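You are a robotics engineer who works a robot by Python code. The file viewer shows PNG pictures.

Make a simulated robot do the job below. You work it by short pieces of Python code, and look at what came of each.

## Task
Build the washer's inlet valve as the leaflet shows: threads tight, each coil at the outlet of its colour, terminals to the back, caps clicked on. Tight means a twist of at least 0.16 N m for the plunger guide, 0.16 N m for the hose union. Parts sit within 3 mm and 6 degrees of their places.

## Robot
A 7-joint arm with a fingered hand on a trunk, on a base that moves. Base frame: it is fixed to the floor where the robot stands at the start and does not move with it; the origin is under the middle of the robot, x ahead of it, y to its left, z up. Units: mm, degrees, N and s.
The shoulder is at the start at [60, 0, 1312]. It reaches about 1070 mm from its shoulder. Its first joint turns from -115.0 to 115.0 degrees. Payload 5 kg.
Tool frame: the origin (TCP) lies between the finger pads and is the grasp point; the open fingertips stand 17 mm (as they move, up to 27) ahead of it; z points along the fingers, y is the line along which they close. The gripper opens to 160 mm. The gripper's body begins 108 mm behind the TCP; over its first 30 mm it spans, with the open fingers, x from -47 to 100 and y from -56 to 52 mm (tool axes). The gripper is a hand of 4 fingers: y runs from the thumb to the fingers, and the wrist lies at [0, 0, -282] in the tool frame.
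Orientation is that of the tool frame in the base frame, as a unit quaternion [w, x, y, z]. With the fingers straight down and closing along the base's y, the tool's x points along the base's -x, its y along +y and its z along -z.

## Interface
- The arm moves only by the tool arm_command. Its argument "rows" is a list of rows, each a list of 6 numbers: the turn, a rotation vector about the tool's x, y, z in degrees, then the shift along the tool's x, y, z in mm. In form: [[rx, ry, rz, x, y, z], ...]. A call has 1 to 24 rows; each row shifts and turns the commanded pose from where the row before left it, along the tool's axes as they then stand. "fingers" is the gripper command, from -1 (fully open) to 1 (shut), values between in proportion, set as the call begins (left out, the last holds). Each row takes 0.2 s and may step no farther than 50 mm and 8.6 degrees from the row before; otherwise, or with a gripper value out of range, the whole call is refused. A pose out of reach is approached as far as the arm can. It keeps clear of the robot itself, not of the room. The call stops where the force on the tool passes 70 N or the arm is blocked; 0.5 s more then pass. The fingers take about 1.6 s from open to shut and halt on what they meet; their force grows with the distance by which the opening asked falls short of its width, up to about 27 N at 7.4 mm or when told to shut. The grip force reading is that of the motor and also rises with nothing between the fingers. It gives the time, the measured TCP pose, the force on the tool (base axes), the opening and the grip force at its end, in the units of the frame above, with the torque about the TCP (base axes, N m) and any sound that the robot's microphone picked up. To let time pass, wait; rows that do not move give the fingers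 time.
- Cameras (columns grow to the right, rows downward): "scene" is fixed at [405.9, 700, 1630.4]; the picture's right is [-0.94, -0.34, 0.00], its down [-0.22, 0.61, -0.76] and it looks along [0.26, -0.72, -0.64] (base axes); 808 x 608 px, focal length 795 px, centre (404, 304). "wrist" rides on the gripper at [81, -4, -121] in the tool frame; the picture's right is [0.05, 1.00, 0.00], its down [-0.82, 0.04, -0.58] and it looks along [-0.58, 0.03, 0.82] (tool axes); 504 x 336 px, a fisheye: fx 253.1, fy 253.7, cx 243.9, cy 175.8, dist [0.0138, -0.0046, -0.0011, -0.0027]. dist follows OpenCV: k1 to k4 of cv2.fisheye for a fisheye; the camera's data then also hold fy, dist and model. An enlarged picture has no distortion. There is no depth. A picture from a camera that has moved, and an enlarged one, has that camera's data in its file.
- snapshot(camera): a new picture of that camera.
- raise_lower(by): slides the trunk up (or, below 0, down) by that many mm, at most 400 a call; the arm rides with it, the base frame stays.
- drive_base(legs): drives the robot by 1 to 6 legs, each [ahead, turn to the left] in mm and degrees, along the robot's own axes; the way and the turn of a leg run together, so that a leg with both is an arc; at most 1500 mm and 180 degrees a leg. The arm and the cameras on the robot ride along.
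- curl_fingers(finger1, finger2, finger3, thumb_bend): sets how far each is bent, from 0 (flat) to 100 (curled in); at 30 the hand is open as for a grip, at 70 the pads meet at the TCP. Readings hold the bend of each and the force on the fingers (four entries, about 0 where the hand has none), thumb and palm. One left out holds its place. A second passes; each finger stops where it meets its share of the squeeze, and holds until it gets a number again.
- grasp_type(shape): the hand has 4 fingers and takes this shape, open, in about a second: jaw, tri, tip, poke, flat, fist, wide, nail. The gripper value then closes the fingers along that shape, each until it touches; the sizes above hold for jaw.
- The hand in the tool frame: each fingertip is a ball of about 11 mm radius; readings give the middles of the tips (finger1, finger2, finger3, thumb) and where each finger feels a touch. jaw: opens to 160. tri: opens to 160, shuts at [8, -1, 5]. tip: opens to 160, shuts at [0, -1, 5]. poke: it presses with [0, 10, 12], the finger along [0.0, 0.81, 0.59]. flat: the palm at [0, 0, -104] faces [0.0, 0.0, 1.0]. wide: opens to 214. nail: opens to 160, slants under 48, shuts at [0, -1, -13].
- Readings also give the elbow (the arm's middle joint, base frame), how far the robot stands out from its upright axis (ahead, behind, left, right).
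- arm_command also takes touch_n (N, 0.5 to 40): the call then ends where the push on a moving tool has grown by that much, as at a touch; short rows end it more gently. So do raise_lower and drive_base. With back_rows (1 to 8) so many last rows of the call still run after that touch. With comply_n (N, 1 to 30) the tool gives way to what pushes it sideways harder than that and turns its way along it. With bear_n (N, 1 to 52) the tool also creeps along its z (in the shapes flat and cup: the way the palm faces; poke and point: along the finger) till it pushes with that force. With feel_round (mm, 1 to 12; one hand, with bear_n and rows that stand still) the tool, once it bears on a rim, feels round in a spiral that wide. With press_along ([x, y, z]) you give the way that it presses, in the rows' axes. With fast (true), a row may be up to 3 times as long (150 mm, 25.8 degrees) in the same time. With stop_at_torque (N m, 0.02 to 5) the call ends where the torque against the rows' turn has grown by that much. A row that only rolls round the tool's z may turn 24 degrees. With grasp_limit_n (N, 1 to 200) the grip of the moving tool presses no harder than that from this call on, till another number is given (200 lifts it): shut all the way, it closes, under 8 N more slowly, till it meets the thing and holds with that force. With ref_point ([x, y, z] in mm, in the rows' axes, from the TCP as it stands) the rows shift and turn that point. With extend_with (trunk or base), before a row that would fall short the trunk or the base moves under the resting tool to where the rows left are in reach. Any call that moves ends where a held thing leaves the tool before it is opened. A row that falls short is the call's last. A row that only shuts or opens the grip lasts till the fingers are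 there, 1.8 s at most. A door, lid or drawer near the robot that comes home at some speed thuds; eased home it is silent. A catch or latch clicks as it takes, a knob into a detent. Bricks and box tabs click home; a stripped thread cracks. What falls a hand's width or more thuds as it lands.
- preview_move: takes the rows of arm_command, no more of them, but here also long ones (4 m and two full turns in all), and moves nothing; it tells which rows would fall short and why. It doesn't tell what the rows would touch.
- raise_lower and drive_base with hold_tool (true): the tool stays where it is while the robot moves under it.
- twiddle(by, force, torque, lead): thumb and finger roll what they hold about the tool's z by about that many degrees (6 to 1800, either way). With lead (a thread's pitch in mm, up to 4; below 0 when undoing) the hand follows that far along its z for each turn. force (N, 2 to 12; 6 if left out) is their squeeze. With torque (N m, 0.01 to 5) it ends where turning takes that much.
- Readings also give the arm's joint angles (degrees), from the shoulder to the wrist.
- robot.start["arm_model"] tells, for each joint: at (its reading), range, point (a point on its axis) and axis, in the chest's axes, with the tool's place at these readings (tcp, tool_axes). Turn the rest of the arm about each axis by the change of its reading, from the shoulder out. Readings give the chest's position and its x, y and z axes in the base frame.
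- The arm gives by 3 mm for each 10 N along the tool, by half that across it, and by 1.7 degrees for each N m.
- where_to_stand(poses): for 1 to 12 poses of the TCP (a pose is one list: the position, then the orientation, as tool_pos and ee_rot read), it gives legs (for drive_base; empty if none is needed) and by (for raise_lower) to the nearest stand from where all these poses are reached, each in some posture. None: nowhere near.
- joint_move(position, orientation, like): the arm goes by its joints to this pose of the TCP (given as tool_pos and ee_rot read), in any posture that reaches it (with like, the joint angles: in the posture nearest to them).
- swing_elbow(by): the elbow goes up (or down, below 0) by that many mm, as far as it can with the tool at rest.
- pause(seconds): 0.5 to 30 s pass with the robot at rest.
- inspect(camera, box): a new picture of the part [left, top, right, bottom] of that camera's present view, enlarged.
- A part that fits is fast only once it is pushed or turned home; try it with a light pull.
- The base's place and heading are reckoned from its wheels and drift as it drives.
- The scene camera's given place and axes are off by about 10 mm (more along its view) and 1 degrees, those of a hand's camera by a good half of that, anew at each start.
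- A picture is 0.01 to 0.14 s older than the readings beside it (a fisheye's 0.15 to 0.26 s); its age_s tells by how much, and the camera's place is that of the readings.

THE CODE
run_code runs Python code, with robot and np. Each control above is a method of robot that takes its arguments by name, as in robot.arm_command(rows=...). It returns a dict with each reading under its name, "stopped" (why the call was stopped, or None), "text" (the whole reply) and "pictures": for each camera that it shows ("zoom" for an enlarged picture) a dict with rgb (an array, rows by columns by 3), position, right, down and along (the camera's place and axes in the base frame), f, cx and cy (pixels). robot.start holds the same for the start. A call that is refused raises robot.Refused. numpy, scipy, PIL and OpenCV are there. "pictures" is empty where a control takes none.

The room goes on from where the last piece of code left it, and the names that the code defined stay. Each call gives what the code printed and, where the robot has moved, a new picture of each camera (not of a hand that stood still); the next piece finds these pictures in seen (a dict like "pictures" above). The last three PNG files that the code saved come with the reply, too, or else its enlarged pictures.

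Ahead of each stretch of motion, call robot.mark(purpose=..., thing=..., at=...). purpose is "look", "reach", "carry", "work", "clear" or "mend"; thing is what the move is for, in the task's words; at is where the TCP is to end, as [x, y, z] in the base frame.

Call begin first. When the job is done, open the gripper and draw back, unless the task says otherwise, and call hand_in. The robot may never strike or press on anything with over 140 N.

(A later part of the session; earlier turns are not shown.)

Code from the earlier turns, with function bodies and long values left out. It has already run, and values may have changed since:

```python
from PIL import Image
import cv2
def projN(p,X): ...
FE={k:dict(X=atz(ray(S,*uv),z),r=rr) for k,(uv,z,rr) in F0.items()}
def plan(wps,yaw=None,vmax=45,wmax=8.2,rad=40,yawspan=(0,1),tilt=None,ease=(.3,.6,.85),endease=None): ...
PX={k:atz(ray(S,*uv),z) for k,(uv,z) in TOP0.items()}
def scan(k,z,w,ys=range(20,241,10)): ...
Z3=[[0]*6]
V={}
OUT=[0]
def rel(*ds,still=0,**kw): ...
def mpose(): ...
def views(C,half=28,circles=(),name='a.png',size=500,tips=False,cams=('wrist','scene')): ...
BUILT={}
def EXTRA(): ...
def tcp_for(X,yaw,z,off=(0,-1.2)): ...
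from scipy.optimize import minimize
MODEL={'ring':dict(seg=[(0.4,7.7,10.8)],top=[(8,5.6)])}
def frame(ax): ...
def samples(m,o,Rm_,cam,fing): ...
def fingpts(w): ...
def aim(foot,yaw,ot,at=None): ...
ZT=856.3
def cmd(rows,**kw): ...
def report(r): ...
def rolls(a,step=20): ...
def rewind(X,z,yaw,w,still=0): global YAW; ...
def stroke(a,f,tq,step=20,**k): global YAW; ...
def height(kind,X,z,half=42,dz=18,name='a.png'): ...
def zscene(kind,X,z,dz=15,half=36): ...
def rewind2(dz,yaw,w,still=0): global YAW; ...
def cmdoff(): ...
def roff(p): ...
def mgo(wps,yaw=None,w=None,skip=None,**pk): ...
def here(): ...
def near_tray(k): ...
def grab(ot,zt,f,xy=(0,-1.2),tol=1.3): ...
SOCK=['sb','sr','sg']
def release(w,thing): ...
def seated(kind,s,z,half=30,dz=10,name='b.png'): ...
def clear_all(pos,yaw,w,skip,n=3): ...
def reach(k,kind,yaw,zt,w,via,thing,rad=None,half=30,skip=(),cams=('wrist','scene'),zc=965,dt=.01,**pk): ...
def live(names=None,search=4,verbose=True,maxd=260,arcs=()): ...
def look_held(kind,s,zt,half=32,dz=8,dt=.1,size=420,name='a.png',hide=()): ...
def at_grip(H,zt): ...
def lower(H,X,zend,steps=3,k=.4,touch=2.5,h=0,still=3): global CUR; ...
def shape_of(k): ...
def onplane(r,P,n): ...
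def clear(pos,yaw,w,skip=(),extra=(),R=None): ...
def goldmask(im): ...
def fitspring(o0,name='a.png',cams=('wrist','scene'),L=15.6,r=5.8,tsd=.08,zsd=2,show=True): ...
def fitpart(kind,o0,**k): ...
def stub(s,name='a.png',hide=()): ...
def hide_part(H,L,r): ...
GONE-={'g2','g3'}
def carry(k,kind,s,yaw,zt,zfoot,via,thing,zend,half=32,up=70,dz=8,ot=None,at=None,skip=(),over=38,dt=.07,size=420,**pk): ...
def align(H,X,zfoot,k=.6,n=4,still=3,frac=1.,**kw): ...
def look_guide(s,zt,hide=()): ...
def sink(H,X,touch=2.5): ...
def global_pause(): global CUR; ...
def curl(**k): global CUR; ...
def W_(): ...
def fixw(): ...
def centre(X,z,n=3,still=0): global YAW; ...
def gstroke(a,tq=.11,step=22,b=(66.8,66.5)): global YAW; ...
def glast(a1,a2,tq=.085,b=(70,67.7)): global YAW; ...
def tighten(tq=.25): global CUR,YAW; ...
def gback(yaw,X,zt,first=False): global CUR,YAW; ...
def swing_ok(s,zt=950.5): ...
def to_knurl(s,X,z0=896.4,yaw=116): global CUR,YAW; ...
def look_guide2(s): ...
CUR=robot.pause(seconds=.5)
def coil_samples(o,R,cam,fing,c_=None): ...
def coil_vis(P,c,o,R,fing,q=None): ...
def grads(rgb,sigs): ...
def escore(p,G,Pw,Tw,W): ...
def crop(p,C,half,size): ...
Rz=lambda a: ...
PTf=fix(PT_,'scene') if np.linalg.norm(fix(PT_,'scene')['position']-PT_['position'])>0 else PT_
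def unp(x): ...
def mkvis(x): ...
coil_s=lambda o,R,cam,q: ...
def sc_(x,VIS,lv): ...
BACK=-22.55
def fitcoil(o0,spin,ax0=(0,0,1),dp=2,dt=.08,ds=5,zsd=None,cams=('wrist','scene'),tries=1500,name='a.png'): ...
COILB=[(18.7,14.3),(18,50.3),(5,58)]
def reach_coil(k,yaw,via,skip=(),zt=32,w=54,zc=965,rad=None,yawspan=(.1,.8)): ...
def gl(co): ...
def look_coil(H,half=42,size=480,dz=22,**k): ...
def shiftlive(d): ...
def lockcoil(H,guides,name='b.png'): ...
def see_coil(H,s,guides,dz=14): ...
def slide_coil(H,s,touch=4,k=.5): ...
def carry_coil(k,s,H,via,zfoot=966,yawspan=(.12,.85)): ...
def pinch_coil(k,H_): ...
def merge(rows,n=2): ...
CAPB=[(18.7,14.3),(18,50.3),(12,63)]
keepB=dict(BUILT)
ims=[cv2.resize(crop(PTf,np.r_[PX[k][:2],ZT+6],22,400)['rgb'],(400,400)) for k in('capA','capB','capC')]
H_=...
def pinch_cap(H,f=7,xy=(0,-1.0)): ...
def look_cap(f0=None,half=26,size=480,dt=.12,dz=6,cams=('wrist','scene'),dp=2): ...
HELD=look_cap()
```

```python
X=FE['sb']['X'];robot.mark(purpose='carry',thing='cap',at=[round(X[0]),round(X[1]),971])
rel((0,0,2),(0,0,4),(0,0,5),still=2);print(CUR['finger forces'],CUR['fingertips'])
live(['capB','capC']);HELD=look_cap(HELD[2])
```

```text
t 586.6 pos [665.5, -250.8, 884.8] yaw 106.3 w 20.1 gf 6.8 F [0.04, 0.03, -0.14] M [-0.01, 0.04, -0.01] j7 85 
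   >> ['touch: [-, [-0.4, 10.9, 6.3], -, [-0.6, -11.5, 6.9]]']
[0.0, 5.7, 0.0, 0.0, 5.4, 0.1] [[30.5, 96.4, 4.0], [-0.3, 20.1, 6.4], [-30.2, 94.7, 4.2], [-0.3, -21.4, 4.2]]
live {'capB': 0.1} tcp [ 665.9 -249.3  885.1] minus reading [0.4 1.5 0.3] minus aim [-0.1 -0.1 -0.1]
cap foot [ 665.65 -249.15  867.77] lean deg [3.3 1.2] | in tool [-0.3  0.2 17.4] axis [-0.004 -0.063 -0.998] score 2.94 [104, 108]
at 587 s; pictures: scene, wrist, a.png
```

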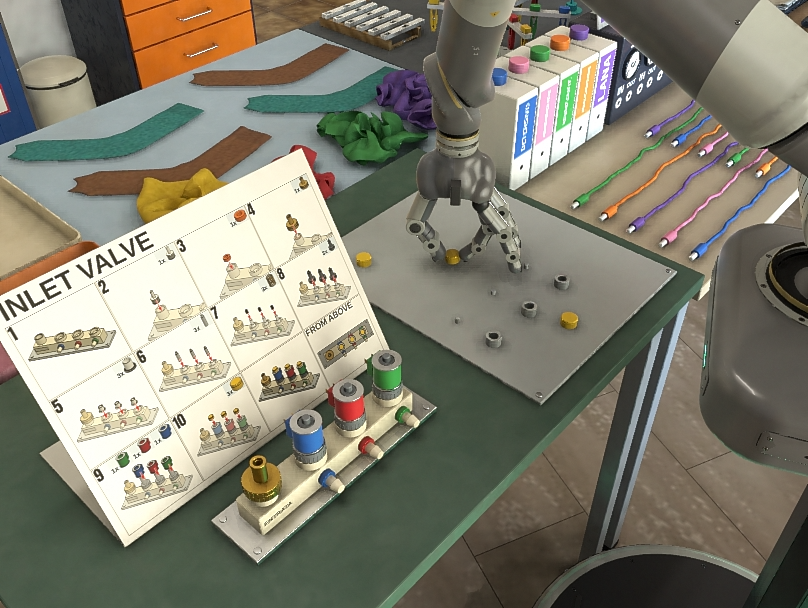

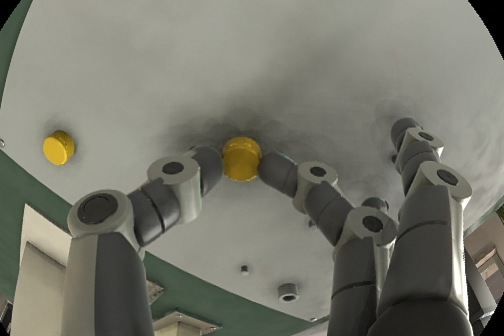

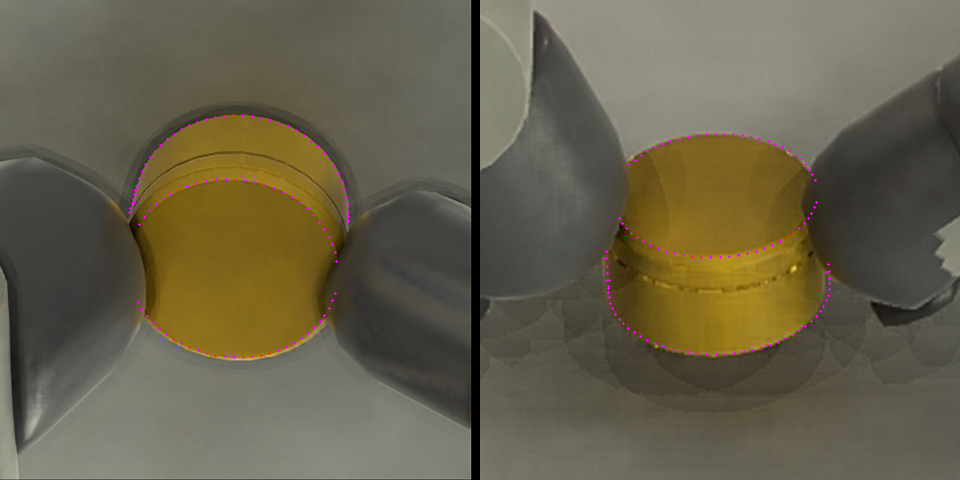

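```python
def lockcap(H,socks,name='b.png'):
    Pm,Rm=mpose();o=Pm+Rm@H[2];R=frame(Rm@H[3]);F=fingpts(CUR['gripper_width']);fing=np.c_[F[:,:3]@Rm.T+Pm,F[:,3]]
    ps=V['scene'];P,T=samples(MODEL['cap'],o,R,ps['position'],fing);Pc,Tc=P@R.T+o,T@R.T;Gs=grads(ps['rgb'],(4,1.5))
    hide=np.vstack([fing,np.r_[o+R[:,2]*4,13],np.r_[o+R[:,2]*9,13]]);keep=dict(V);GD=[];R3=Rz(BACK)
    for s in socks:
        o3=np.r_[FE[s]['X'][:2],917.3];views(o3+[0,0,22],half=40,size=420,cams=('wrist',),name=name);p=V['wrist']
        h2=np.vstack([hide,np.r_[o3+[0,0,41],13 if BUILT[s] is CAPB else 5.5]])
        P,T,_,c3=coil_samples(o3,R3,p['position'],h2);v3=coil_vis(P,c3,o3,R3,h2)
        if v3.any(): GD.append((p,grads(p['rgb'],(4,1.5)),P[v3]@R3.T+o3,T[v3]@R3.T))
    V.update(keep)
    f=lambda d,lv:-escore(ps,Gs[lv],Pc+d,Tc,2)-sum(escore(p,G[lv],P-d,T,1) for p,G,P,T in GD)+(d@d)*.5
    C=np.random.default_rng(0).uniform(-4,4,(2500,3));sc=[f(c,0) for c in C];best=[]
    nm=lambda x,lv,k:minimize(f,x,args=(lv,),method='Nelder-Mead',options=dict(initial_simplex=np.vstack([x,x+np.eye(3)*k]),xatol=.005,fatol=.02))
    for i in np.argsort(sc)[:6]: r=nm(nm(C[i],0,.7).x,1,.3);best.append((r.fun,r.x))
    d=min(best,key=lambda b:b[0])[1];ims=[]
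    for p,G,P,T in GD:
        im=p['rgb'].copy()
        for a,b in zip(*projN(p,P-d)): cv2.circle(im,(int(a),int(b)),1,(255,0,255),-1)
        ims.append(im)
    Image.fromarray(np.hstack(ims)).save(name);shiftlive(d);print('camera shift',d.round(2),[len(g[2]) for g in GD])
def see_cap(H,s,socks):
    live([],verbose=False);Pm,Rm=mpose();f=Pm+Rm@H[2];views(f+[0,0,0],half=30,size=500)
    H=fitpart('cap',f,ax0=Rm@H[3],dt=.05,dp=1,cams=('wrist',),tries=800,zsd=.5)
    lockcap(H,socks);Pm,Rm=mpose();f=Pm+Rm@H[2];views(f,half=30,size=500);H=fitpart('cap',f,ax0=Rm@H[3],dt=.06,dp=.8,tries=800)
    print('to go',(FE[s]['X'][:2]-H[0][:2]).round(2),'commanded - reading',cmdoff().round(1),CUR['finger forces']);return H
def carry_cap(k,s,H,via,yaw=112,zfoot=966.5):
    GONE.add(k);OUT[0]=2;X=FE[s]['X'];T,tilt,_=aim([X[0],X[1],zfoot],yaw,H[2],H[3]);P_=here();zc=T[2]+20
    mgo([np.r_[P_[:2],zc-25]]+[np.r_[v,zc+3] for v in via]+[np.r_[T[:2],zc],T],yaw=yaw,tilt=tilt,rad=[60]+[110]*len(via)+[18],still=3,skip=(s,s+'+'),ease=(.2,.45,.75),endease=(.1,.2,.4,.7),yawspan=(.15,.85))
carry_cap('capA','sb',HELD,[(630,-50)])
HELD=see_cap(HELD,'sb',['sb','sr'])
```

```text
clearance (28, 'sr+', 12) of 17
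t 590.7 pos [701.7, 193.2, 984.6] yaw 112.0 w 19.8 gf 6.9 F [-0.15, 0.11, -0.34] M [-0.01, 0.01, 0.02] j7 132 
   >> ['touch: [-, [0.0, 11.3, 5.7], -, [0.2, -11.6, 8.2]]']
cap foot [701.78 195.12 966.98] lean deg [0.4 0.4] | in tool [ 0.1  0.3 17.1] axis [-0.013 -0.068 -0.998] score 4.02 [101]
camera shift [-0.14 -1.02 -0.49] [313, 383]
cap foot [701.59 194.06 966.52] lean deg [0.5 0.1] | in tool [ 0.2  0.4 17.1] axis [-0.008 -0.069 -0.998] score 3.79 [102, 100]
to go [1.07 0.63] commanded - reading [ 1.1 -2.5 -0. ] [0.0, 5.5, 0.0, 0.0, 5.1, 0.0]
at 591 s; pictures: scene, wrist, b.png, a.png
```

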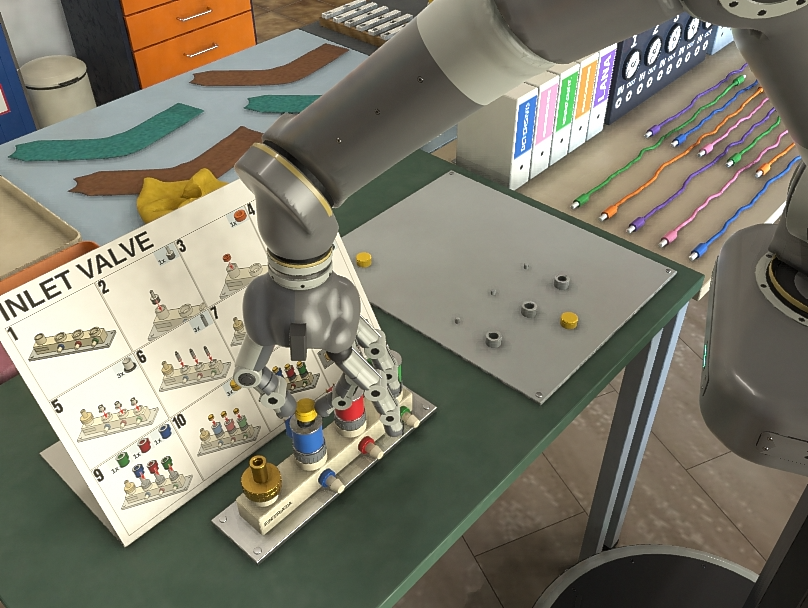

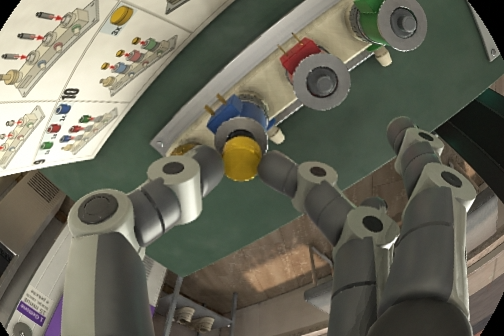

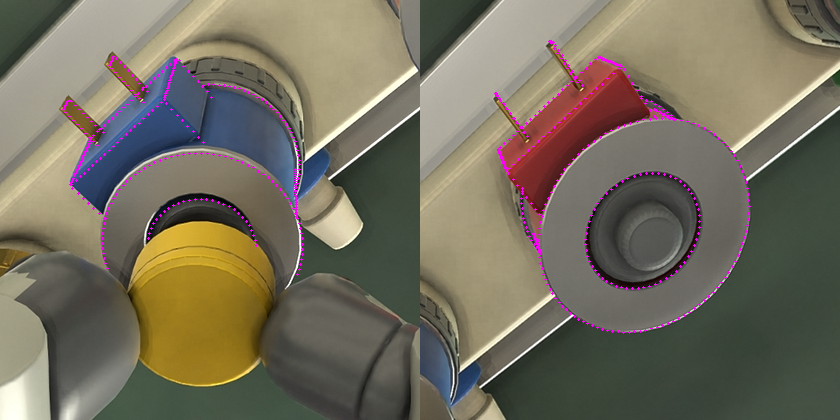

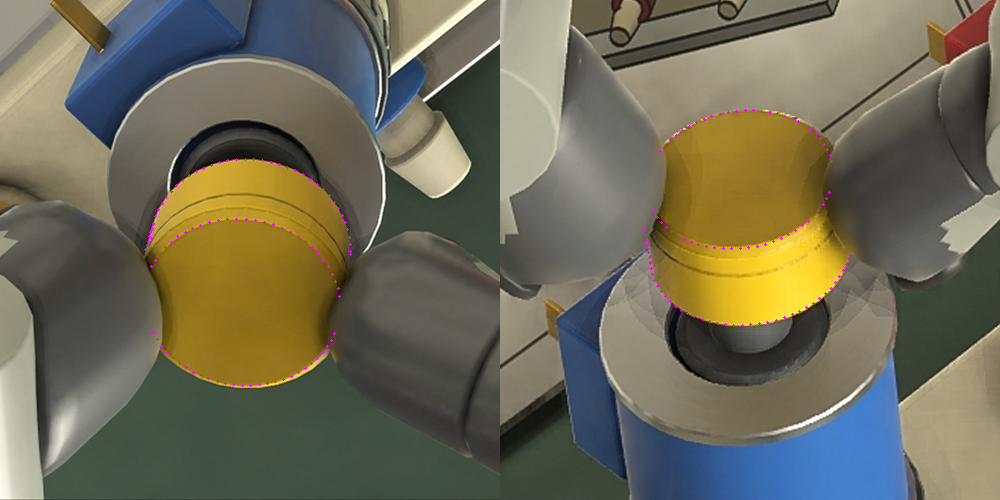

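```python
def set_cap(H,s,touch=3,k=.6):
    X=FE[s]['X'];co=cmdoff();d=np.r_[X[:2]-H[0][:2],0]-k*np.clip(co,-2,2)*[1,1,0];dz=H[0][2]-952.5;n=int(round(dz/1.5));p0=CUR['tool_pos'][2]
    rel(*[(d[0]*(i==0),d[1]*(i==0),-dz/n) for i in range(n)],touch_n=touch,still=2)
    print(CUR['finger forces']);global_pause();print('foot z about',round(H[0][2]+CUR['tool_pos'][2]-p0,1))
set_cap(HELD,'sb')
HELD=see_cap(HELD,'sb',['sb','sr'])
```

```text
t 593.3 pos [702.7, 192.3, 971.1] yaw 112.0 w 19.8 gf 6.7 F [0.5, -1.2, 0.4] M [-0.05, -0.01, 0.01] j7 131 STOP stopped in row 10: the force on the tool changed by as much as was asked; the commanded pose now lies on the row's line, as far along as the tool got
   >> ['touch: [-, [0.2, 10.9, 6.3], -, [-0.3, -11.2, 6.9]]', 'heard: snap']
[0.0, 6.5, 0.0, 0.1, 5.0, 0.1]
   at rest F [-0.77, -1.29, 0.72] [702.8, 192.3, 971.2]
foot z about 953.1
cap foot [702.83 195.   954.24] lean deg [ 0.2 -0.4] | in tool [ 0.4  0.5 16.5] axis [-0.001 -0.064 -0.998] score 3.65 [101]
camera shift [-0.22 -0.37 -0.34] [268, 384]
cap foot [702.57 194.66 953.91] lean deg [ 0.2 -0.6] | in tool [ 0.3  0.6 16.5] axis [ 0.002 -0.062 -0.998] score 3.61 [100, 98]
to go [0.09 0.04] commanded - reading [0.7 0.7 0.6] [0.1, 5.9, 0.1, 0.1, 4.7, 0.0]
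at 594 s; pictures: scene, wrist, b.png, a.png
```

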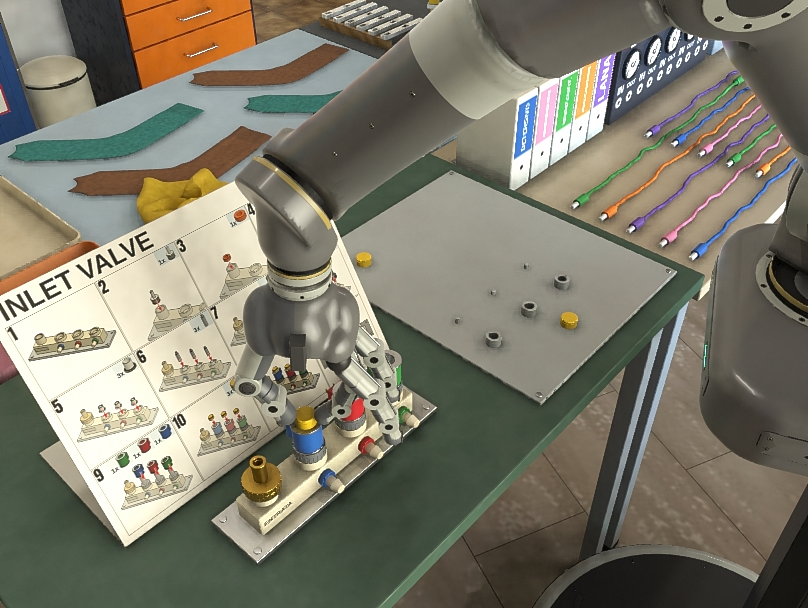

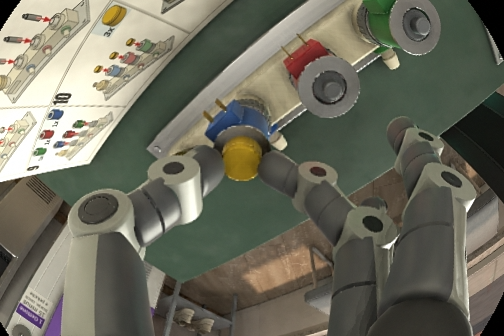

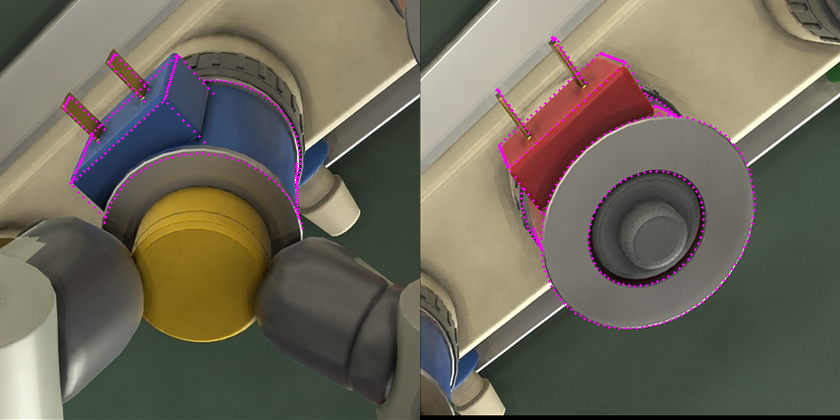

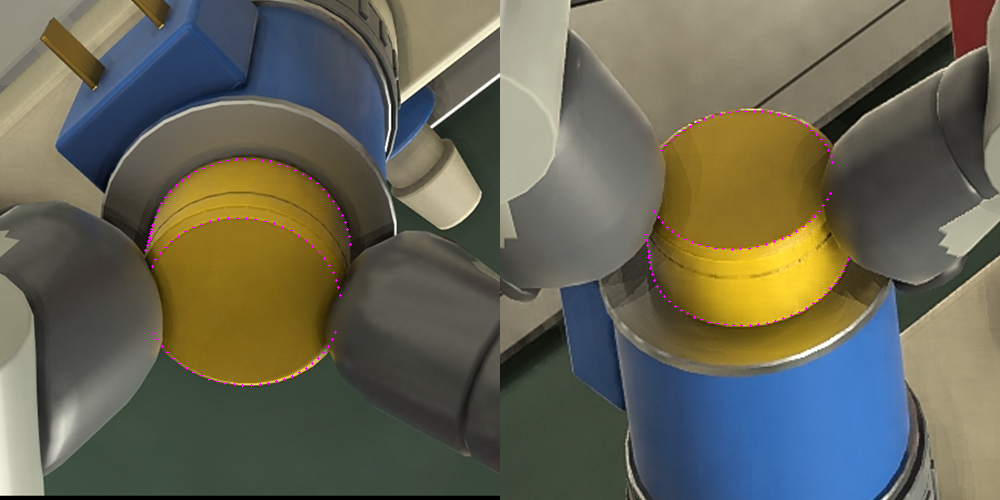

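```python
def press_pull(s):
    X=FE[s]['X'];robot.mark(purpose='work',thing='cap',at=[round(X[0]),round(X[1]),970])
    rel(*[(0,0,-1.)]*3,touch_n=6,still=2);F1=CUR.get('mean force',CUR['ft_force'])[2];z1=CUR['tool_pos'][2];print('pressed',F1,CUR['finger forces'])
    rel(*[(0,0,1.2)]*2+[(0,0,.6)]*5,touch_n=float(max(F1,0)+2),still=2)
    if CUR['stopped']: global_pause()
    print('pulled',CUR['mean force'],'rise',round(CUR['tool_pos'][2]-z1,1),CUR['finger forces'])
press_pull('sb')
HELD=see_cap(HELD,'sb',['sb','sr'])
```

```text
t 595.0 pos [702.4, 192.7, 970.8] yaw 111.8 w 19.6 gf 7.3 F [-0.03, -2.52, 4.84] M [-0.01, 0.03, 0.0] j7 131 
   >> ['touch: [-, [0.4, 12.0, 6.8], -, [-0.1, -12.1, 6.3]]']
pressed 4.84 [0.0, 6.4, 0.0, 0.0, 6.0, 0.1]
t 597.0 pos [702.7, 191.9, 973.8] yaw 112.0 w 16.4 gf 6.8 F [0.12, -0.66, -0.83] M [-0.02, -0.01, 0.01] j7 132 
   >> ['touch: [-, [-0.2, 11.8, 9.2], -, [-0.3, -12.1, 9.5]]']
pulled [0.12, -0.66, -0.83] rise 3.0 [0.1, 5.7, 0.1, 0.0, 4.3, 0.0]
cap foot [702.23 193.17 955.83] lean deg [ 0.3 -0.2] | in tool [ 1.4  1.2 17.2] axis [-0.003 -0.067 -0.998] score 3.86 [88]
camera shift [ 0.01  0.81 -1.98] [267, 384]
cap foot [702.29 194.   953.72] lean deg [0.5 0.2] | in tool [ 1.4  1.1 17.4] axis [-0.008 -0.071 -0.997] score 3.49 [88, 84]
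to go [0.37 0.7 ] commanded - reading [0.4 1.1 0.1] [0.1, 5.7, 0.1, 0.0, 4.3, 0.0]
at 597 s; pictures: scene, wrist, b.png, a.png
```

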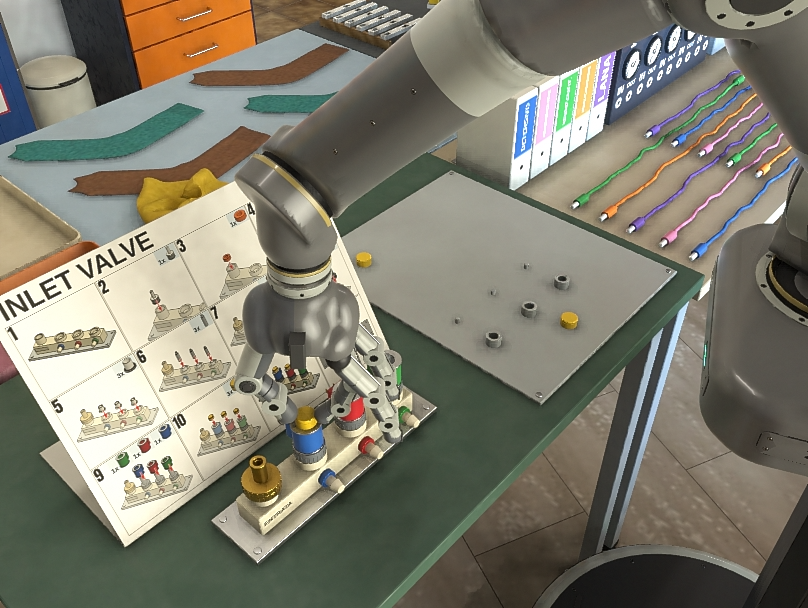

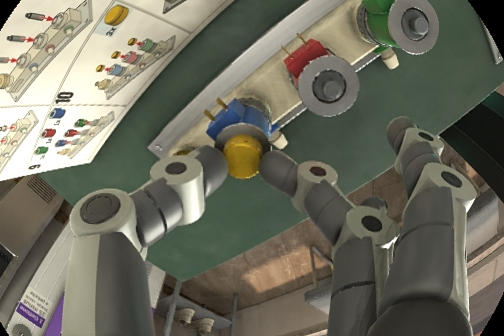

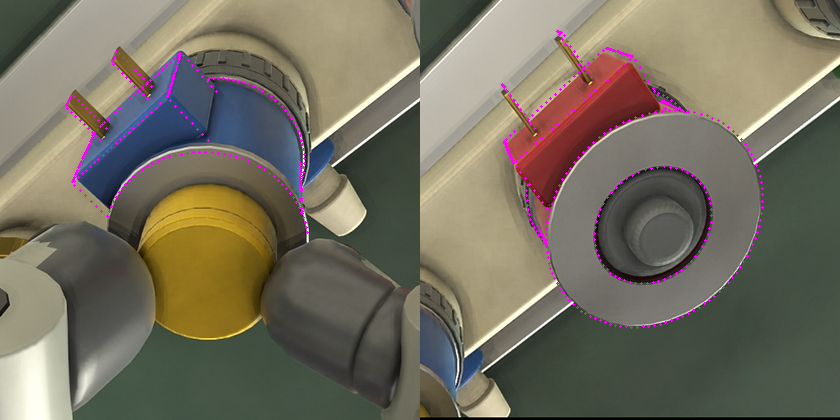

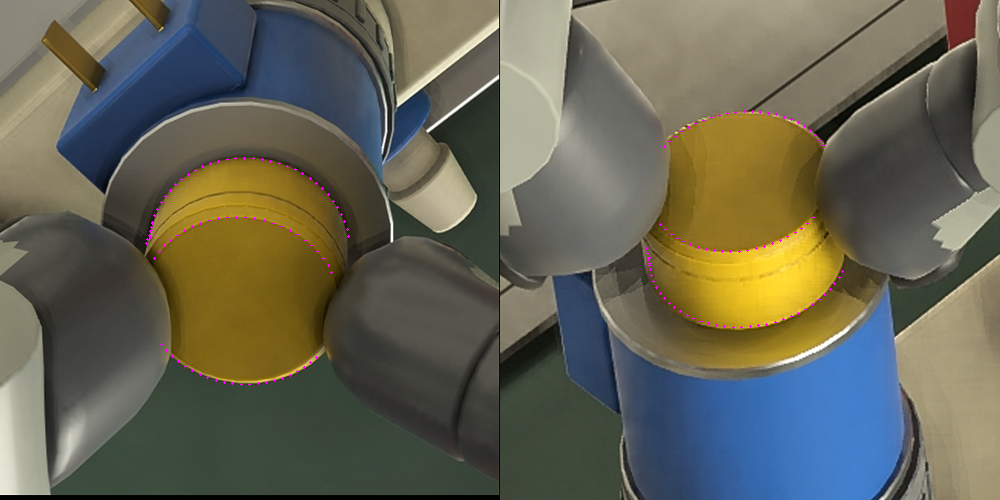

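```python
release(34,'cap');BUILT['sb']=CAPB
OUT[0]=0;scan('capB',ZT+17,38,range(96,130,4))
T=tcp_for(PX['capB'],110,ZT+21.5)
for via in((650,-60,1005),(670,-80,1000),(690,-100,1000)):
    rows,y1,path=plan([here()+[0,0,42],via,np.r_[T[:2],950],T],110,rad=[22,110,35]);print(via,min(clear(p,y,38,('capB',),[e for e in EXTRA() if not e[0].startswith('sb')]) for p,y in path),min(clear(p,y,38,('capB',)) for p,y in path))
H_=reach('capB','cap',110,21.5,38,[here()+[0,0,42],(655,-80,1000)],'cap',skip=('sb','sb+'),zc=950,half=32,rad=[22,110,35],yawspan=(.15,.75))
print(cmdoff())
```

```text
t 598.7 pos [702.8, 192.0, 973.8] yaw 112.0 w 33.5 gf 0.0 F [-0.16, 0.01, -0.12] M [0.01, -0.03, -0.01] j7 132 
capB 96:75peg1 100:73peg1 104:73peg1 108:75peg1 112:77leaflet 116:75leaflet 120:73leaflet 124:71leaflet 128:70leaflet
(650, -60, 1005) (14, 'leaflet') (14, 'leaflet')
(670, -80, 1000) (10, 'leaflet') (10, 'leaflet')
(690, -100, 1000) (5, 'leaflet') (5, 'leaflet')
clearance (18, 'leaflet', 8) of 16
t 602.6 pos [797.2, -210.7, 878.1] yaw 109.8 w 37.4 gf 0.1 F [-0.3, -0.14, 0.05] M [-0.01, -0.01, 0.03] j7 95 
live {'capB': 0.1} tcp [ 798.1 -208.5  877.3] minus reading [ 0.9  2.2 -0.8] minus aim [-0.1  0.8 -0.5]
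cap foot [ 799.26 -208.66  856.9 ] lean deg [ 0.3 -1. ] | in tool [ 0.5 -1.  20.4] axis [ 0.018  0.003 -1.   ] score 3.08 [129, 133]
[ 0.52731288 -0.92797055 -0.125     ]
at 603 s; pictures: scene, wrist, a.png
```

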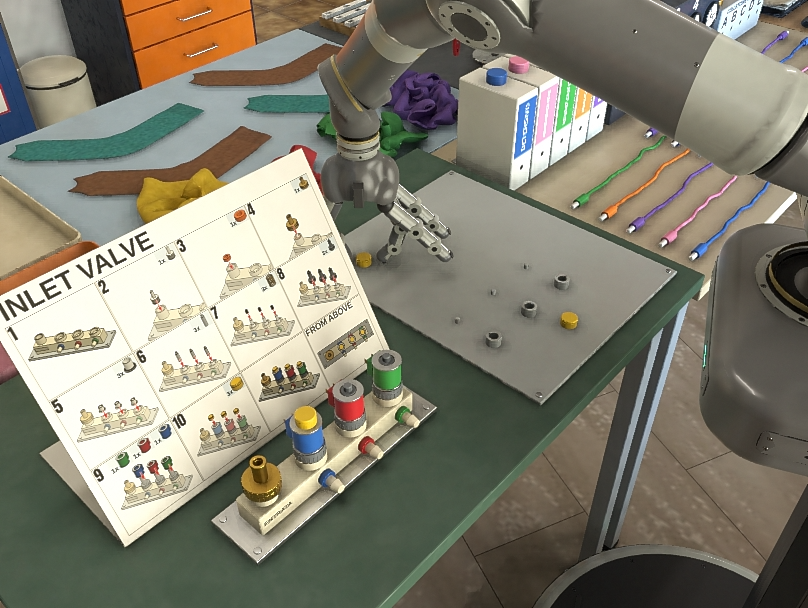

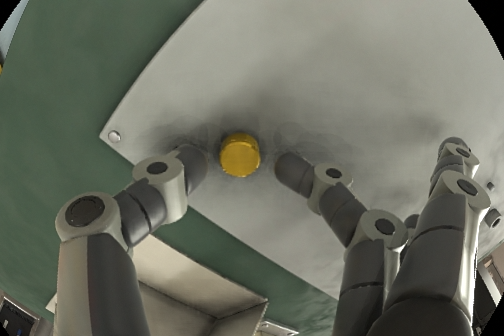

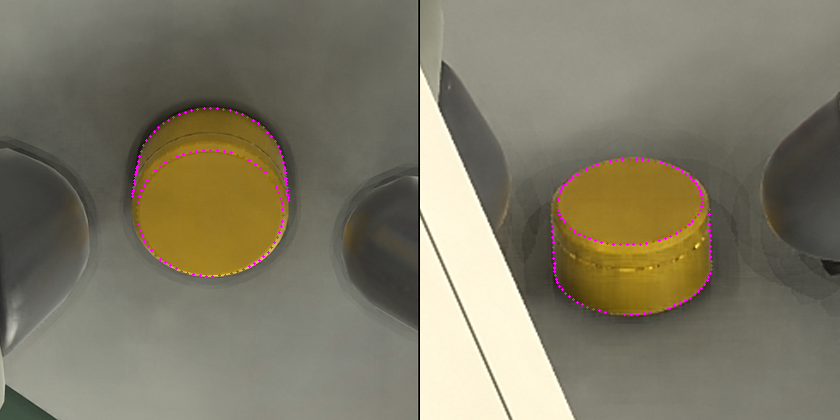

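```python
pinch_cap(H_,xy=(0,-.6))
live([],verbose=False);HELD=look_cap(cams=('wrist',),dt=.08)
OUT[0]=2;X=FE['sr']['X']
for via in([(640,-150)],[(620,-140)],[(600,-130)]):
    rows,y1,path=plan([np.r_[here()[:2],975]]+[np.r_[v,1005] for v in via]+[np.r_[X[:2],1003],np.r_[X[:2],984]],112,rad=[60,110,18]);print(via,len(rows),min(clear(p,y,22,('capB',)) for p,y in path))
```

```text
shift [ 0.3  0.2 -0. ] 5.3
t 604.2 pos [796.5, -212.8, 874.9] yaw 109.8 w 38.0 gf 0.1 F [0.1, 0.0, 0.8] M [0.05, 0.0, 0.02] j7 95 STOP stopped in row 5: the force on the tool changed by as much as was asked; the commanded pose now lies on the row's line, as far along as the tool got
   >> ['touch: [-, -, -, [-0.2, -34.9, 19.4]]']
t 604.9 pos [796.7, -212.7, 874.9] yaw 109.8 w 23.9 gf 0.1 F [0.08, 0.1, 0.46] M [0.02, 0.04, 0.04] j7 95 
   >> ['touch: [-, -, -, [-1.1, -28.0, 18.4]]']
[0.1, 0.0, 0.0, 0.1, 0.7, 0.1] [[30.7, 125.4, -14.1], [0.1, 22.4, 5.9], [-30.3, 124.4, -14.6], [0.1, -24.7, 4.2]]
cap foot [ 798.24 -210.79  857.63] lean deg [-0.5  1. ] | in tool [ 0.1 -1.  16.1] axis [-0.019  0.001 -1.   ] score 3.35 [124]
[(640, -150)] 15 (49, 'leaflet')
[(620, -140)] 15 (49, 'leaflet')
[(600, -130)] 15 (49, 'leaflet')
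at 605 s; pictures: scene, wrist, a.png
```

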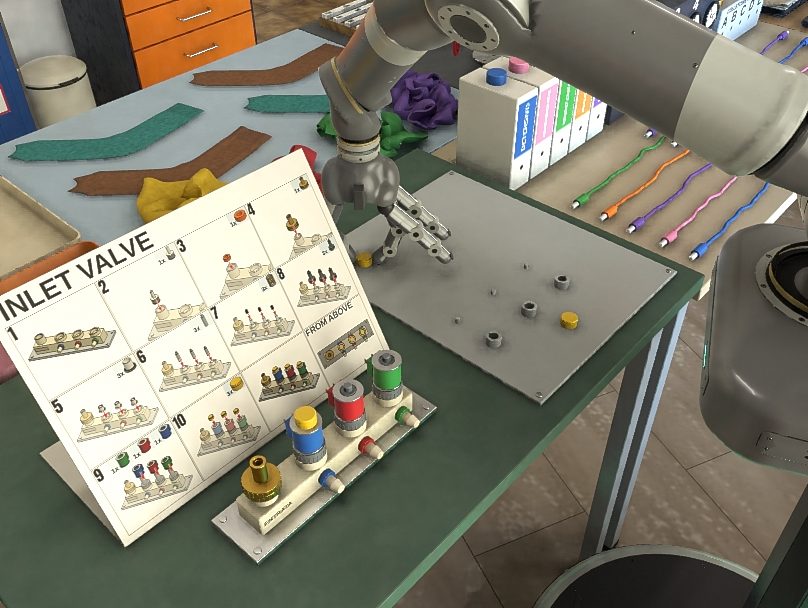

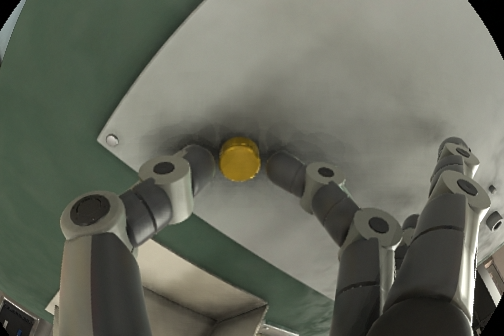

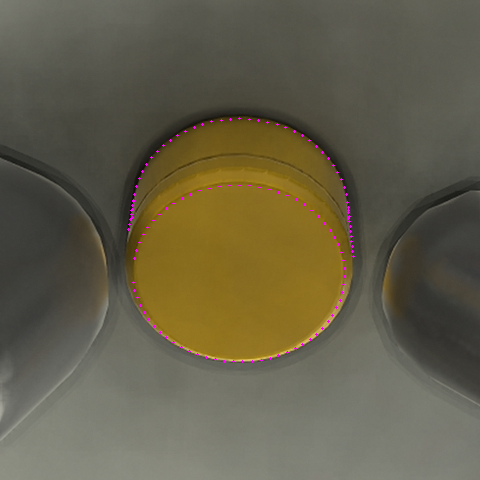

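```python
cmd(Z3*3);print(CUR['finger forces'],CUR['fingertips'])
live([],verbose=False);Pm,Rm=mpose();f=Pm+Rm@[0,0,17.3];views(f+[0,0,6],half=26,size=480)
HELD=fitpart('cap',f,dt=.08,dp=2,cams=('wrist',),zsd=.3)
```

```text
t 606.1 pos [796.6, -212.8, 875.1] yaw 109.8 w 19.4 gf 7.5 F [0.13, 0.16, 0.94] M [0.02, -0.03, -0.02] j7 95 
   >> ['touch: [-, [0.5, 11.2, 5.8], -, [0.0, -12.6, 7.0]]']
[0.1, 6.7, 0.0, 0.0, 6.9, 0.0] [[30.0, 105.9, -0.9], [0.5, 19.2, 6.4], [-30.1, 104.5, -1.2], [0.1, -22.1, 4.6]]
cap foot [ 797.32 -210.66  856.85] lean deg [1.5 1. ] | in tool [-0.4 -0.3 17.1] axis [-0.005 -0.032 -0.999] score 3.45 [98]
at 606 s; pictures: scene, wrist, a.png
```

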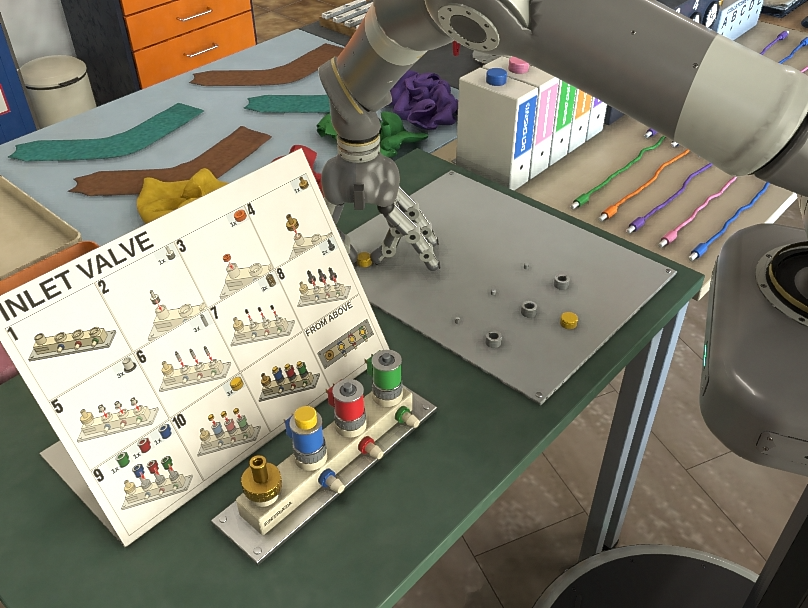

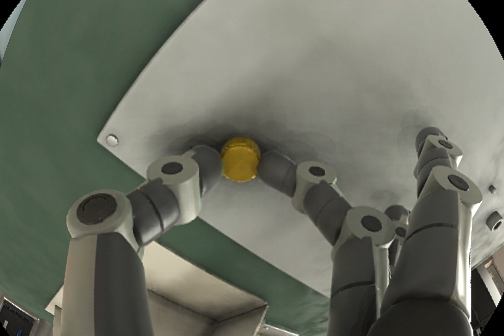

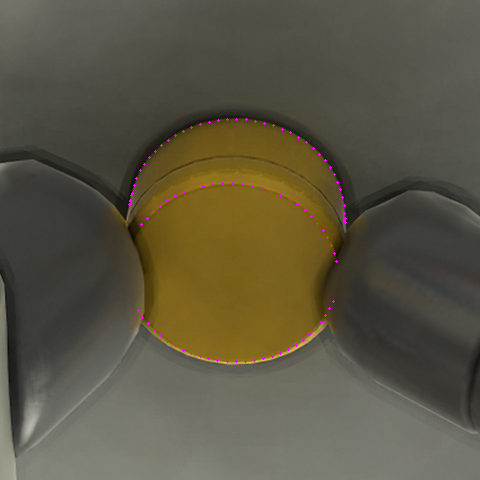

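```python
def carry_cap(k,s,H,via,yaw=112,zfoot=966.5):
    GONE.add(k);OUT[0]=2;X=FE[s]['X'];robot.mark(purpose='carry',thing='cap',at=[round(X[0]),round(X[1]),971])
    T,tilt,_=aim([X[0],X[1],zfoot],yaw,H[2],H[3]);P_=here();zc=T[2]+20
    mgo([np.r_[P_[:2],zc-35]]+[np.r_[v,zc+3] for v in via]+[np.r_[T[:2],zc],T],yaw=yaw,tilt=tilt,rad=[65]+[110]*len(via)+[18],still=3,skip=(s,s+'+'),ease=(.07,.2,.45,.75),endease=(.1,.2,.4,.7),yawspan=(.15,.85))
HELD=(HELD[0],HELD[1],np.array([-.2,.1,17.2]),np.array([-.005,-.055,-1.]))
carry_cap('capB','sr',HELD,[(635,-140)])
HELD=see_cap(HELD,'sr',['sr','sg'])
```

```text
clearance (27, 'sg+', 12) of 17
t 610.2 pos [676.5, 130.3, 984.2] yaw 112.4 w 18.5 gf 6.9 F [-0.11, -0.06, -0.58] M [-0.01, 0.0, 0.03] j7 125 
   >> ['touch: [-, [0.0, 11.7, 6.7], -, [0.3, -12.3, 7.8]]']
cap foot [676.51 133.2  966.24] lean deg [0.8 0.4] | in tool [ 0.1 -0.2 17.1] axis [-0.01  -0.073 -0.997] score 4.09 [94]
camera shift [0.56 0.9  0.48] [301, 383]
cap foot [677.   134.09 966.76] lean deg [ 0.6 -0.2] | in tool [ 0.1 -0.1 17. ] axis [-0.001 -0.065 -0.998] score 3.87 [93, 94]
to go [0.75 0.82] commanded - reading [0.6 1.6 0.3] [0.0, 6.0, 0.0, 0.1, 5.4, 0.0]
at 610 s; pictures: scene, wrist, b.png, a.png
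```

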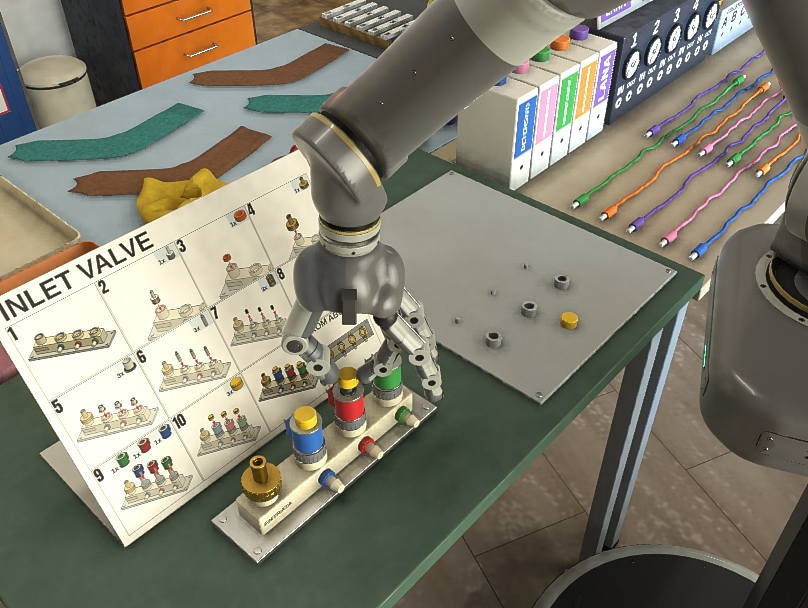

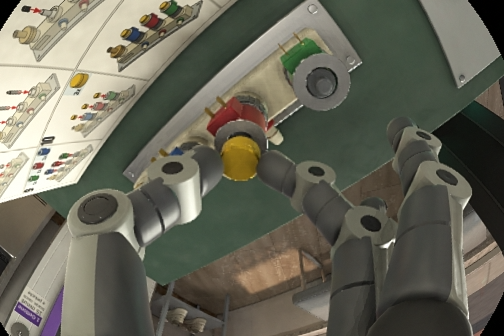

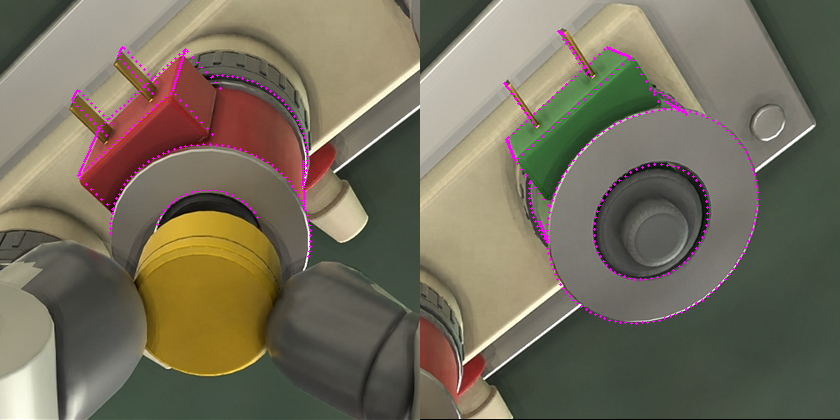

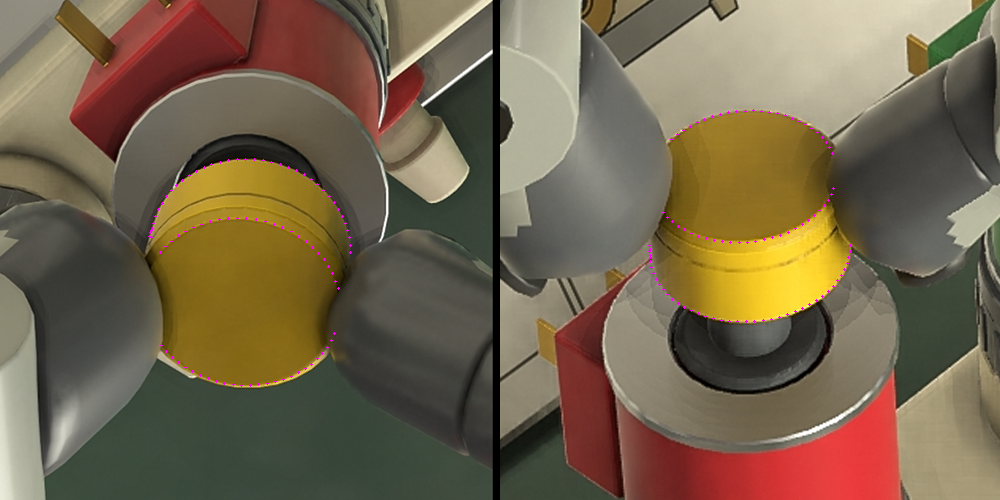

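```python
def set_cap(H,s,touch=5.5,k=.5):
    X=FE[s]['X'];co=cmdoff();d=np.r_[X[:2]-H[0][:2],0]-k*np.clip(co,-2,2)*[1,1,0];dz=H[0][2]-950.7;p0=CUR['tool_pos'][2]
    w=np.array([1.5]*7+[1.2,1.1,1,1,1]);w=w/w.sum()*dz
    rel(*[(d[0]*(i==0),d[1]*(i==0),-z) for i,z in enumerate(w)],touch_n=touch,still=2)
    print(CUR['finger forces'],'foot z about',round(H[0][2]+CUR['tool_pos'][2]-p0,1));return 'snap' in CUR['text']
ok=set_cap(HELD,'sr');print(ok)
HELD=see_cap(HELD,'sr',['sr','sg'])
```

```text
t 613.2 pos [676.7, 132.1, 972.0] yaw 112.4 w 18.1 gf 6.9 F [0.5, 1.2, 1.2] M [0.05, -0.02, 0.0] j7 124 STOP stopped in row 12: the force on the tool changed by as much as was asked; the commanded pose now lies on the row's line, as far along as the tool got
   >> ['touch: [-, [-0.5, 11.4, 5.8], -, [0.5, -13.2, 7.6]]', 'heard: snap']
[0.0, 6.2, 0.0, 0.0, 6.4, 0.0] foot z about 954.6
True
cap foot [677.4  134.9  953.78] lean deg [0.4 0.3] | in tool [-0.1 -0.3 17.1] axis [-0.011 -0.068 -0.998] score 3.7 [90]
camera shift [0.46 0.37 0.56] [265, 385]
cap foot [677.59 135.29 954.62] lean deg [-0.4 -1. ] | in tool [-0.3 -0.1 16.8] axis [ 0.004 -0.047 -0.999] score 3.38 [87, 93]
to go [ 0.16 -0.38] commanded - reading [ 0.4 -0.2  0.2] [0.0, 6.2, 0.0, 0.0, 6.4, 0.0]
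at 613 s; pictures: scene, wrist, b.png, a.png
```

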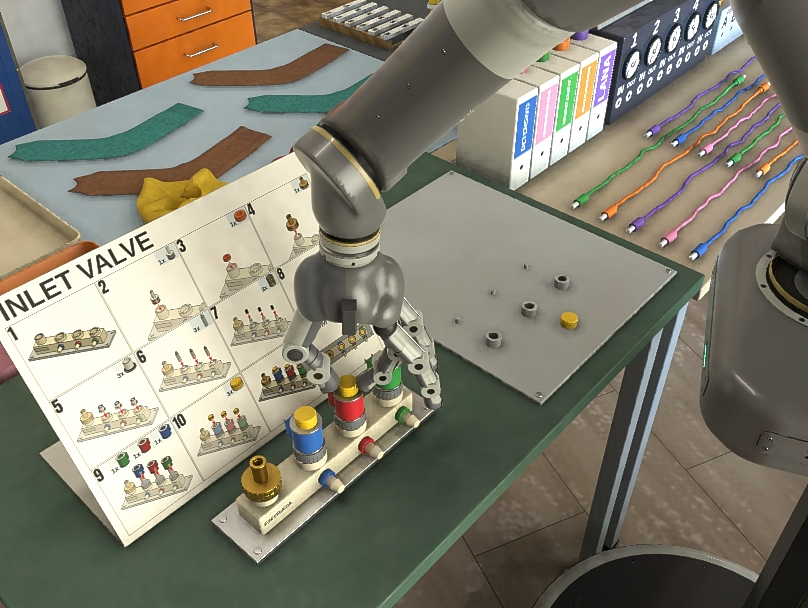

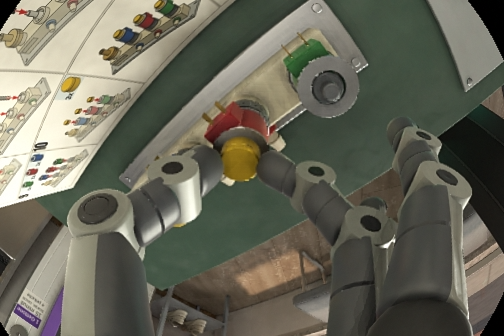

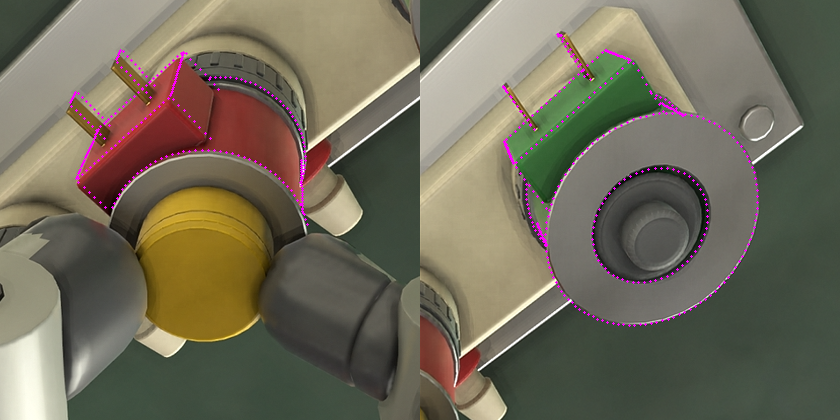

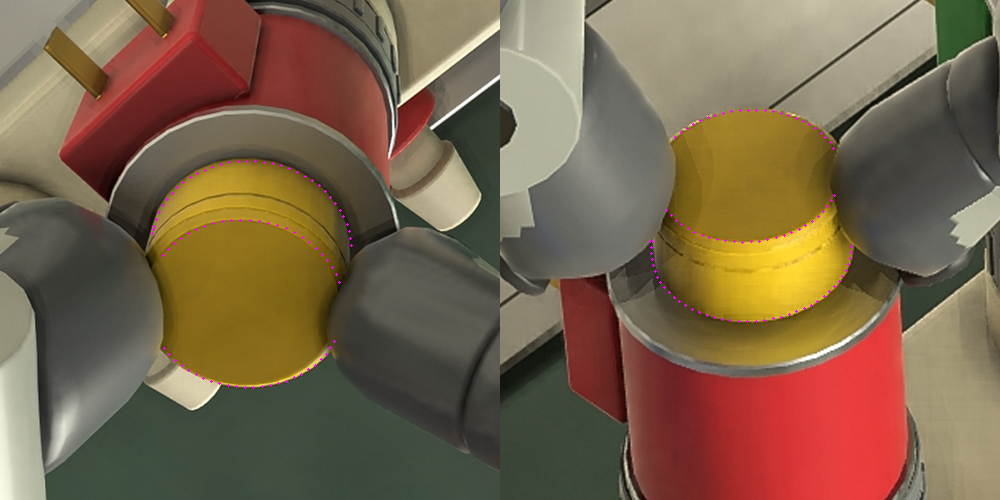

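```python
def pull_cap(s):
    X=FE[s]['X'];robot.mark(purpose='work',thing='cap',at=[round(X[0]),round(X[1]),973]);z1=CUR['tool_pos'][2];F1=CUR.get('mean force',CUR['ft_force'])[2]
    rel(*[(0,0,.7)]*4,touch_n=float(max(F1,0)+2),still=2)
    if CUR['stopped']: global_pause()
    print('pulled',CUR['mean force'],'rise',round(CUR['tool_pos'][2]-z1,1),CUR['finger forces'])
z0=zscene('cap',FE['sr']['X'],954,dz=4,half=28);a0=V['scene']['rgb'].copy()
pull_cap('sr')
z1=zscene('cap',FE['sr']['X'],954,dz=4,half=28);print(z0,z1)
Image.fromarray(np.hstack([a0,V['scene']['rgb']])).save('a.png')
```

```text
t 614.5 pos [676.6, 131.4, 973.8] yaw 112.4 w 18.7 gf 7.0 F [0.7, 0.6, -0.3] M [0.06, -0.02, -0.02] j7 124 STOP stopped in row 4: the force on the tool changed by as much as was asked; the commanded pose now lies on the row's line, as far along as the tool got
   >> ['touch: [-, [-0.3, 11.7, 7.1], -, [-0.5, -13.4, 8.5]]']
   at rest F [0.55, 0.31, -0.24] [676.6, 131.4, 973.8]
pulled [0.55, 0.31, -0.24] rise 1.8 [0.0, 5.5, 0.1, 0.1, 5.9, 0.1]
954.3 954.25
at 615 s; pictures: scene, wrist, a.png
```

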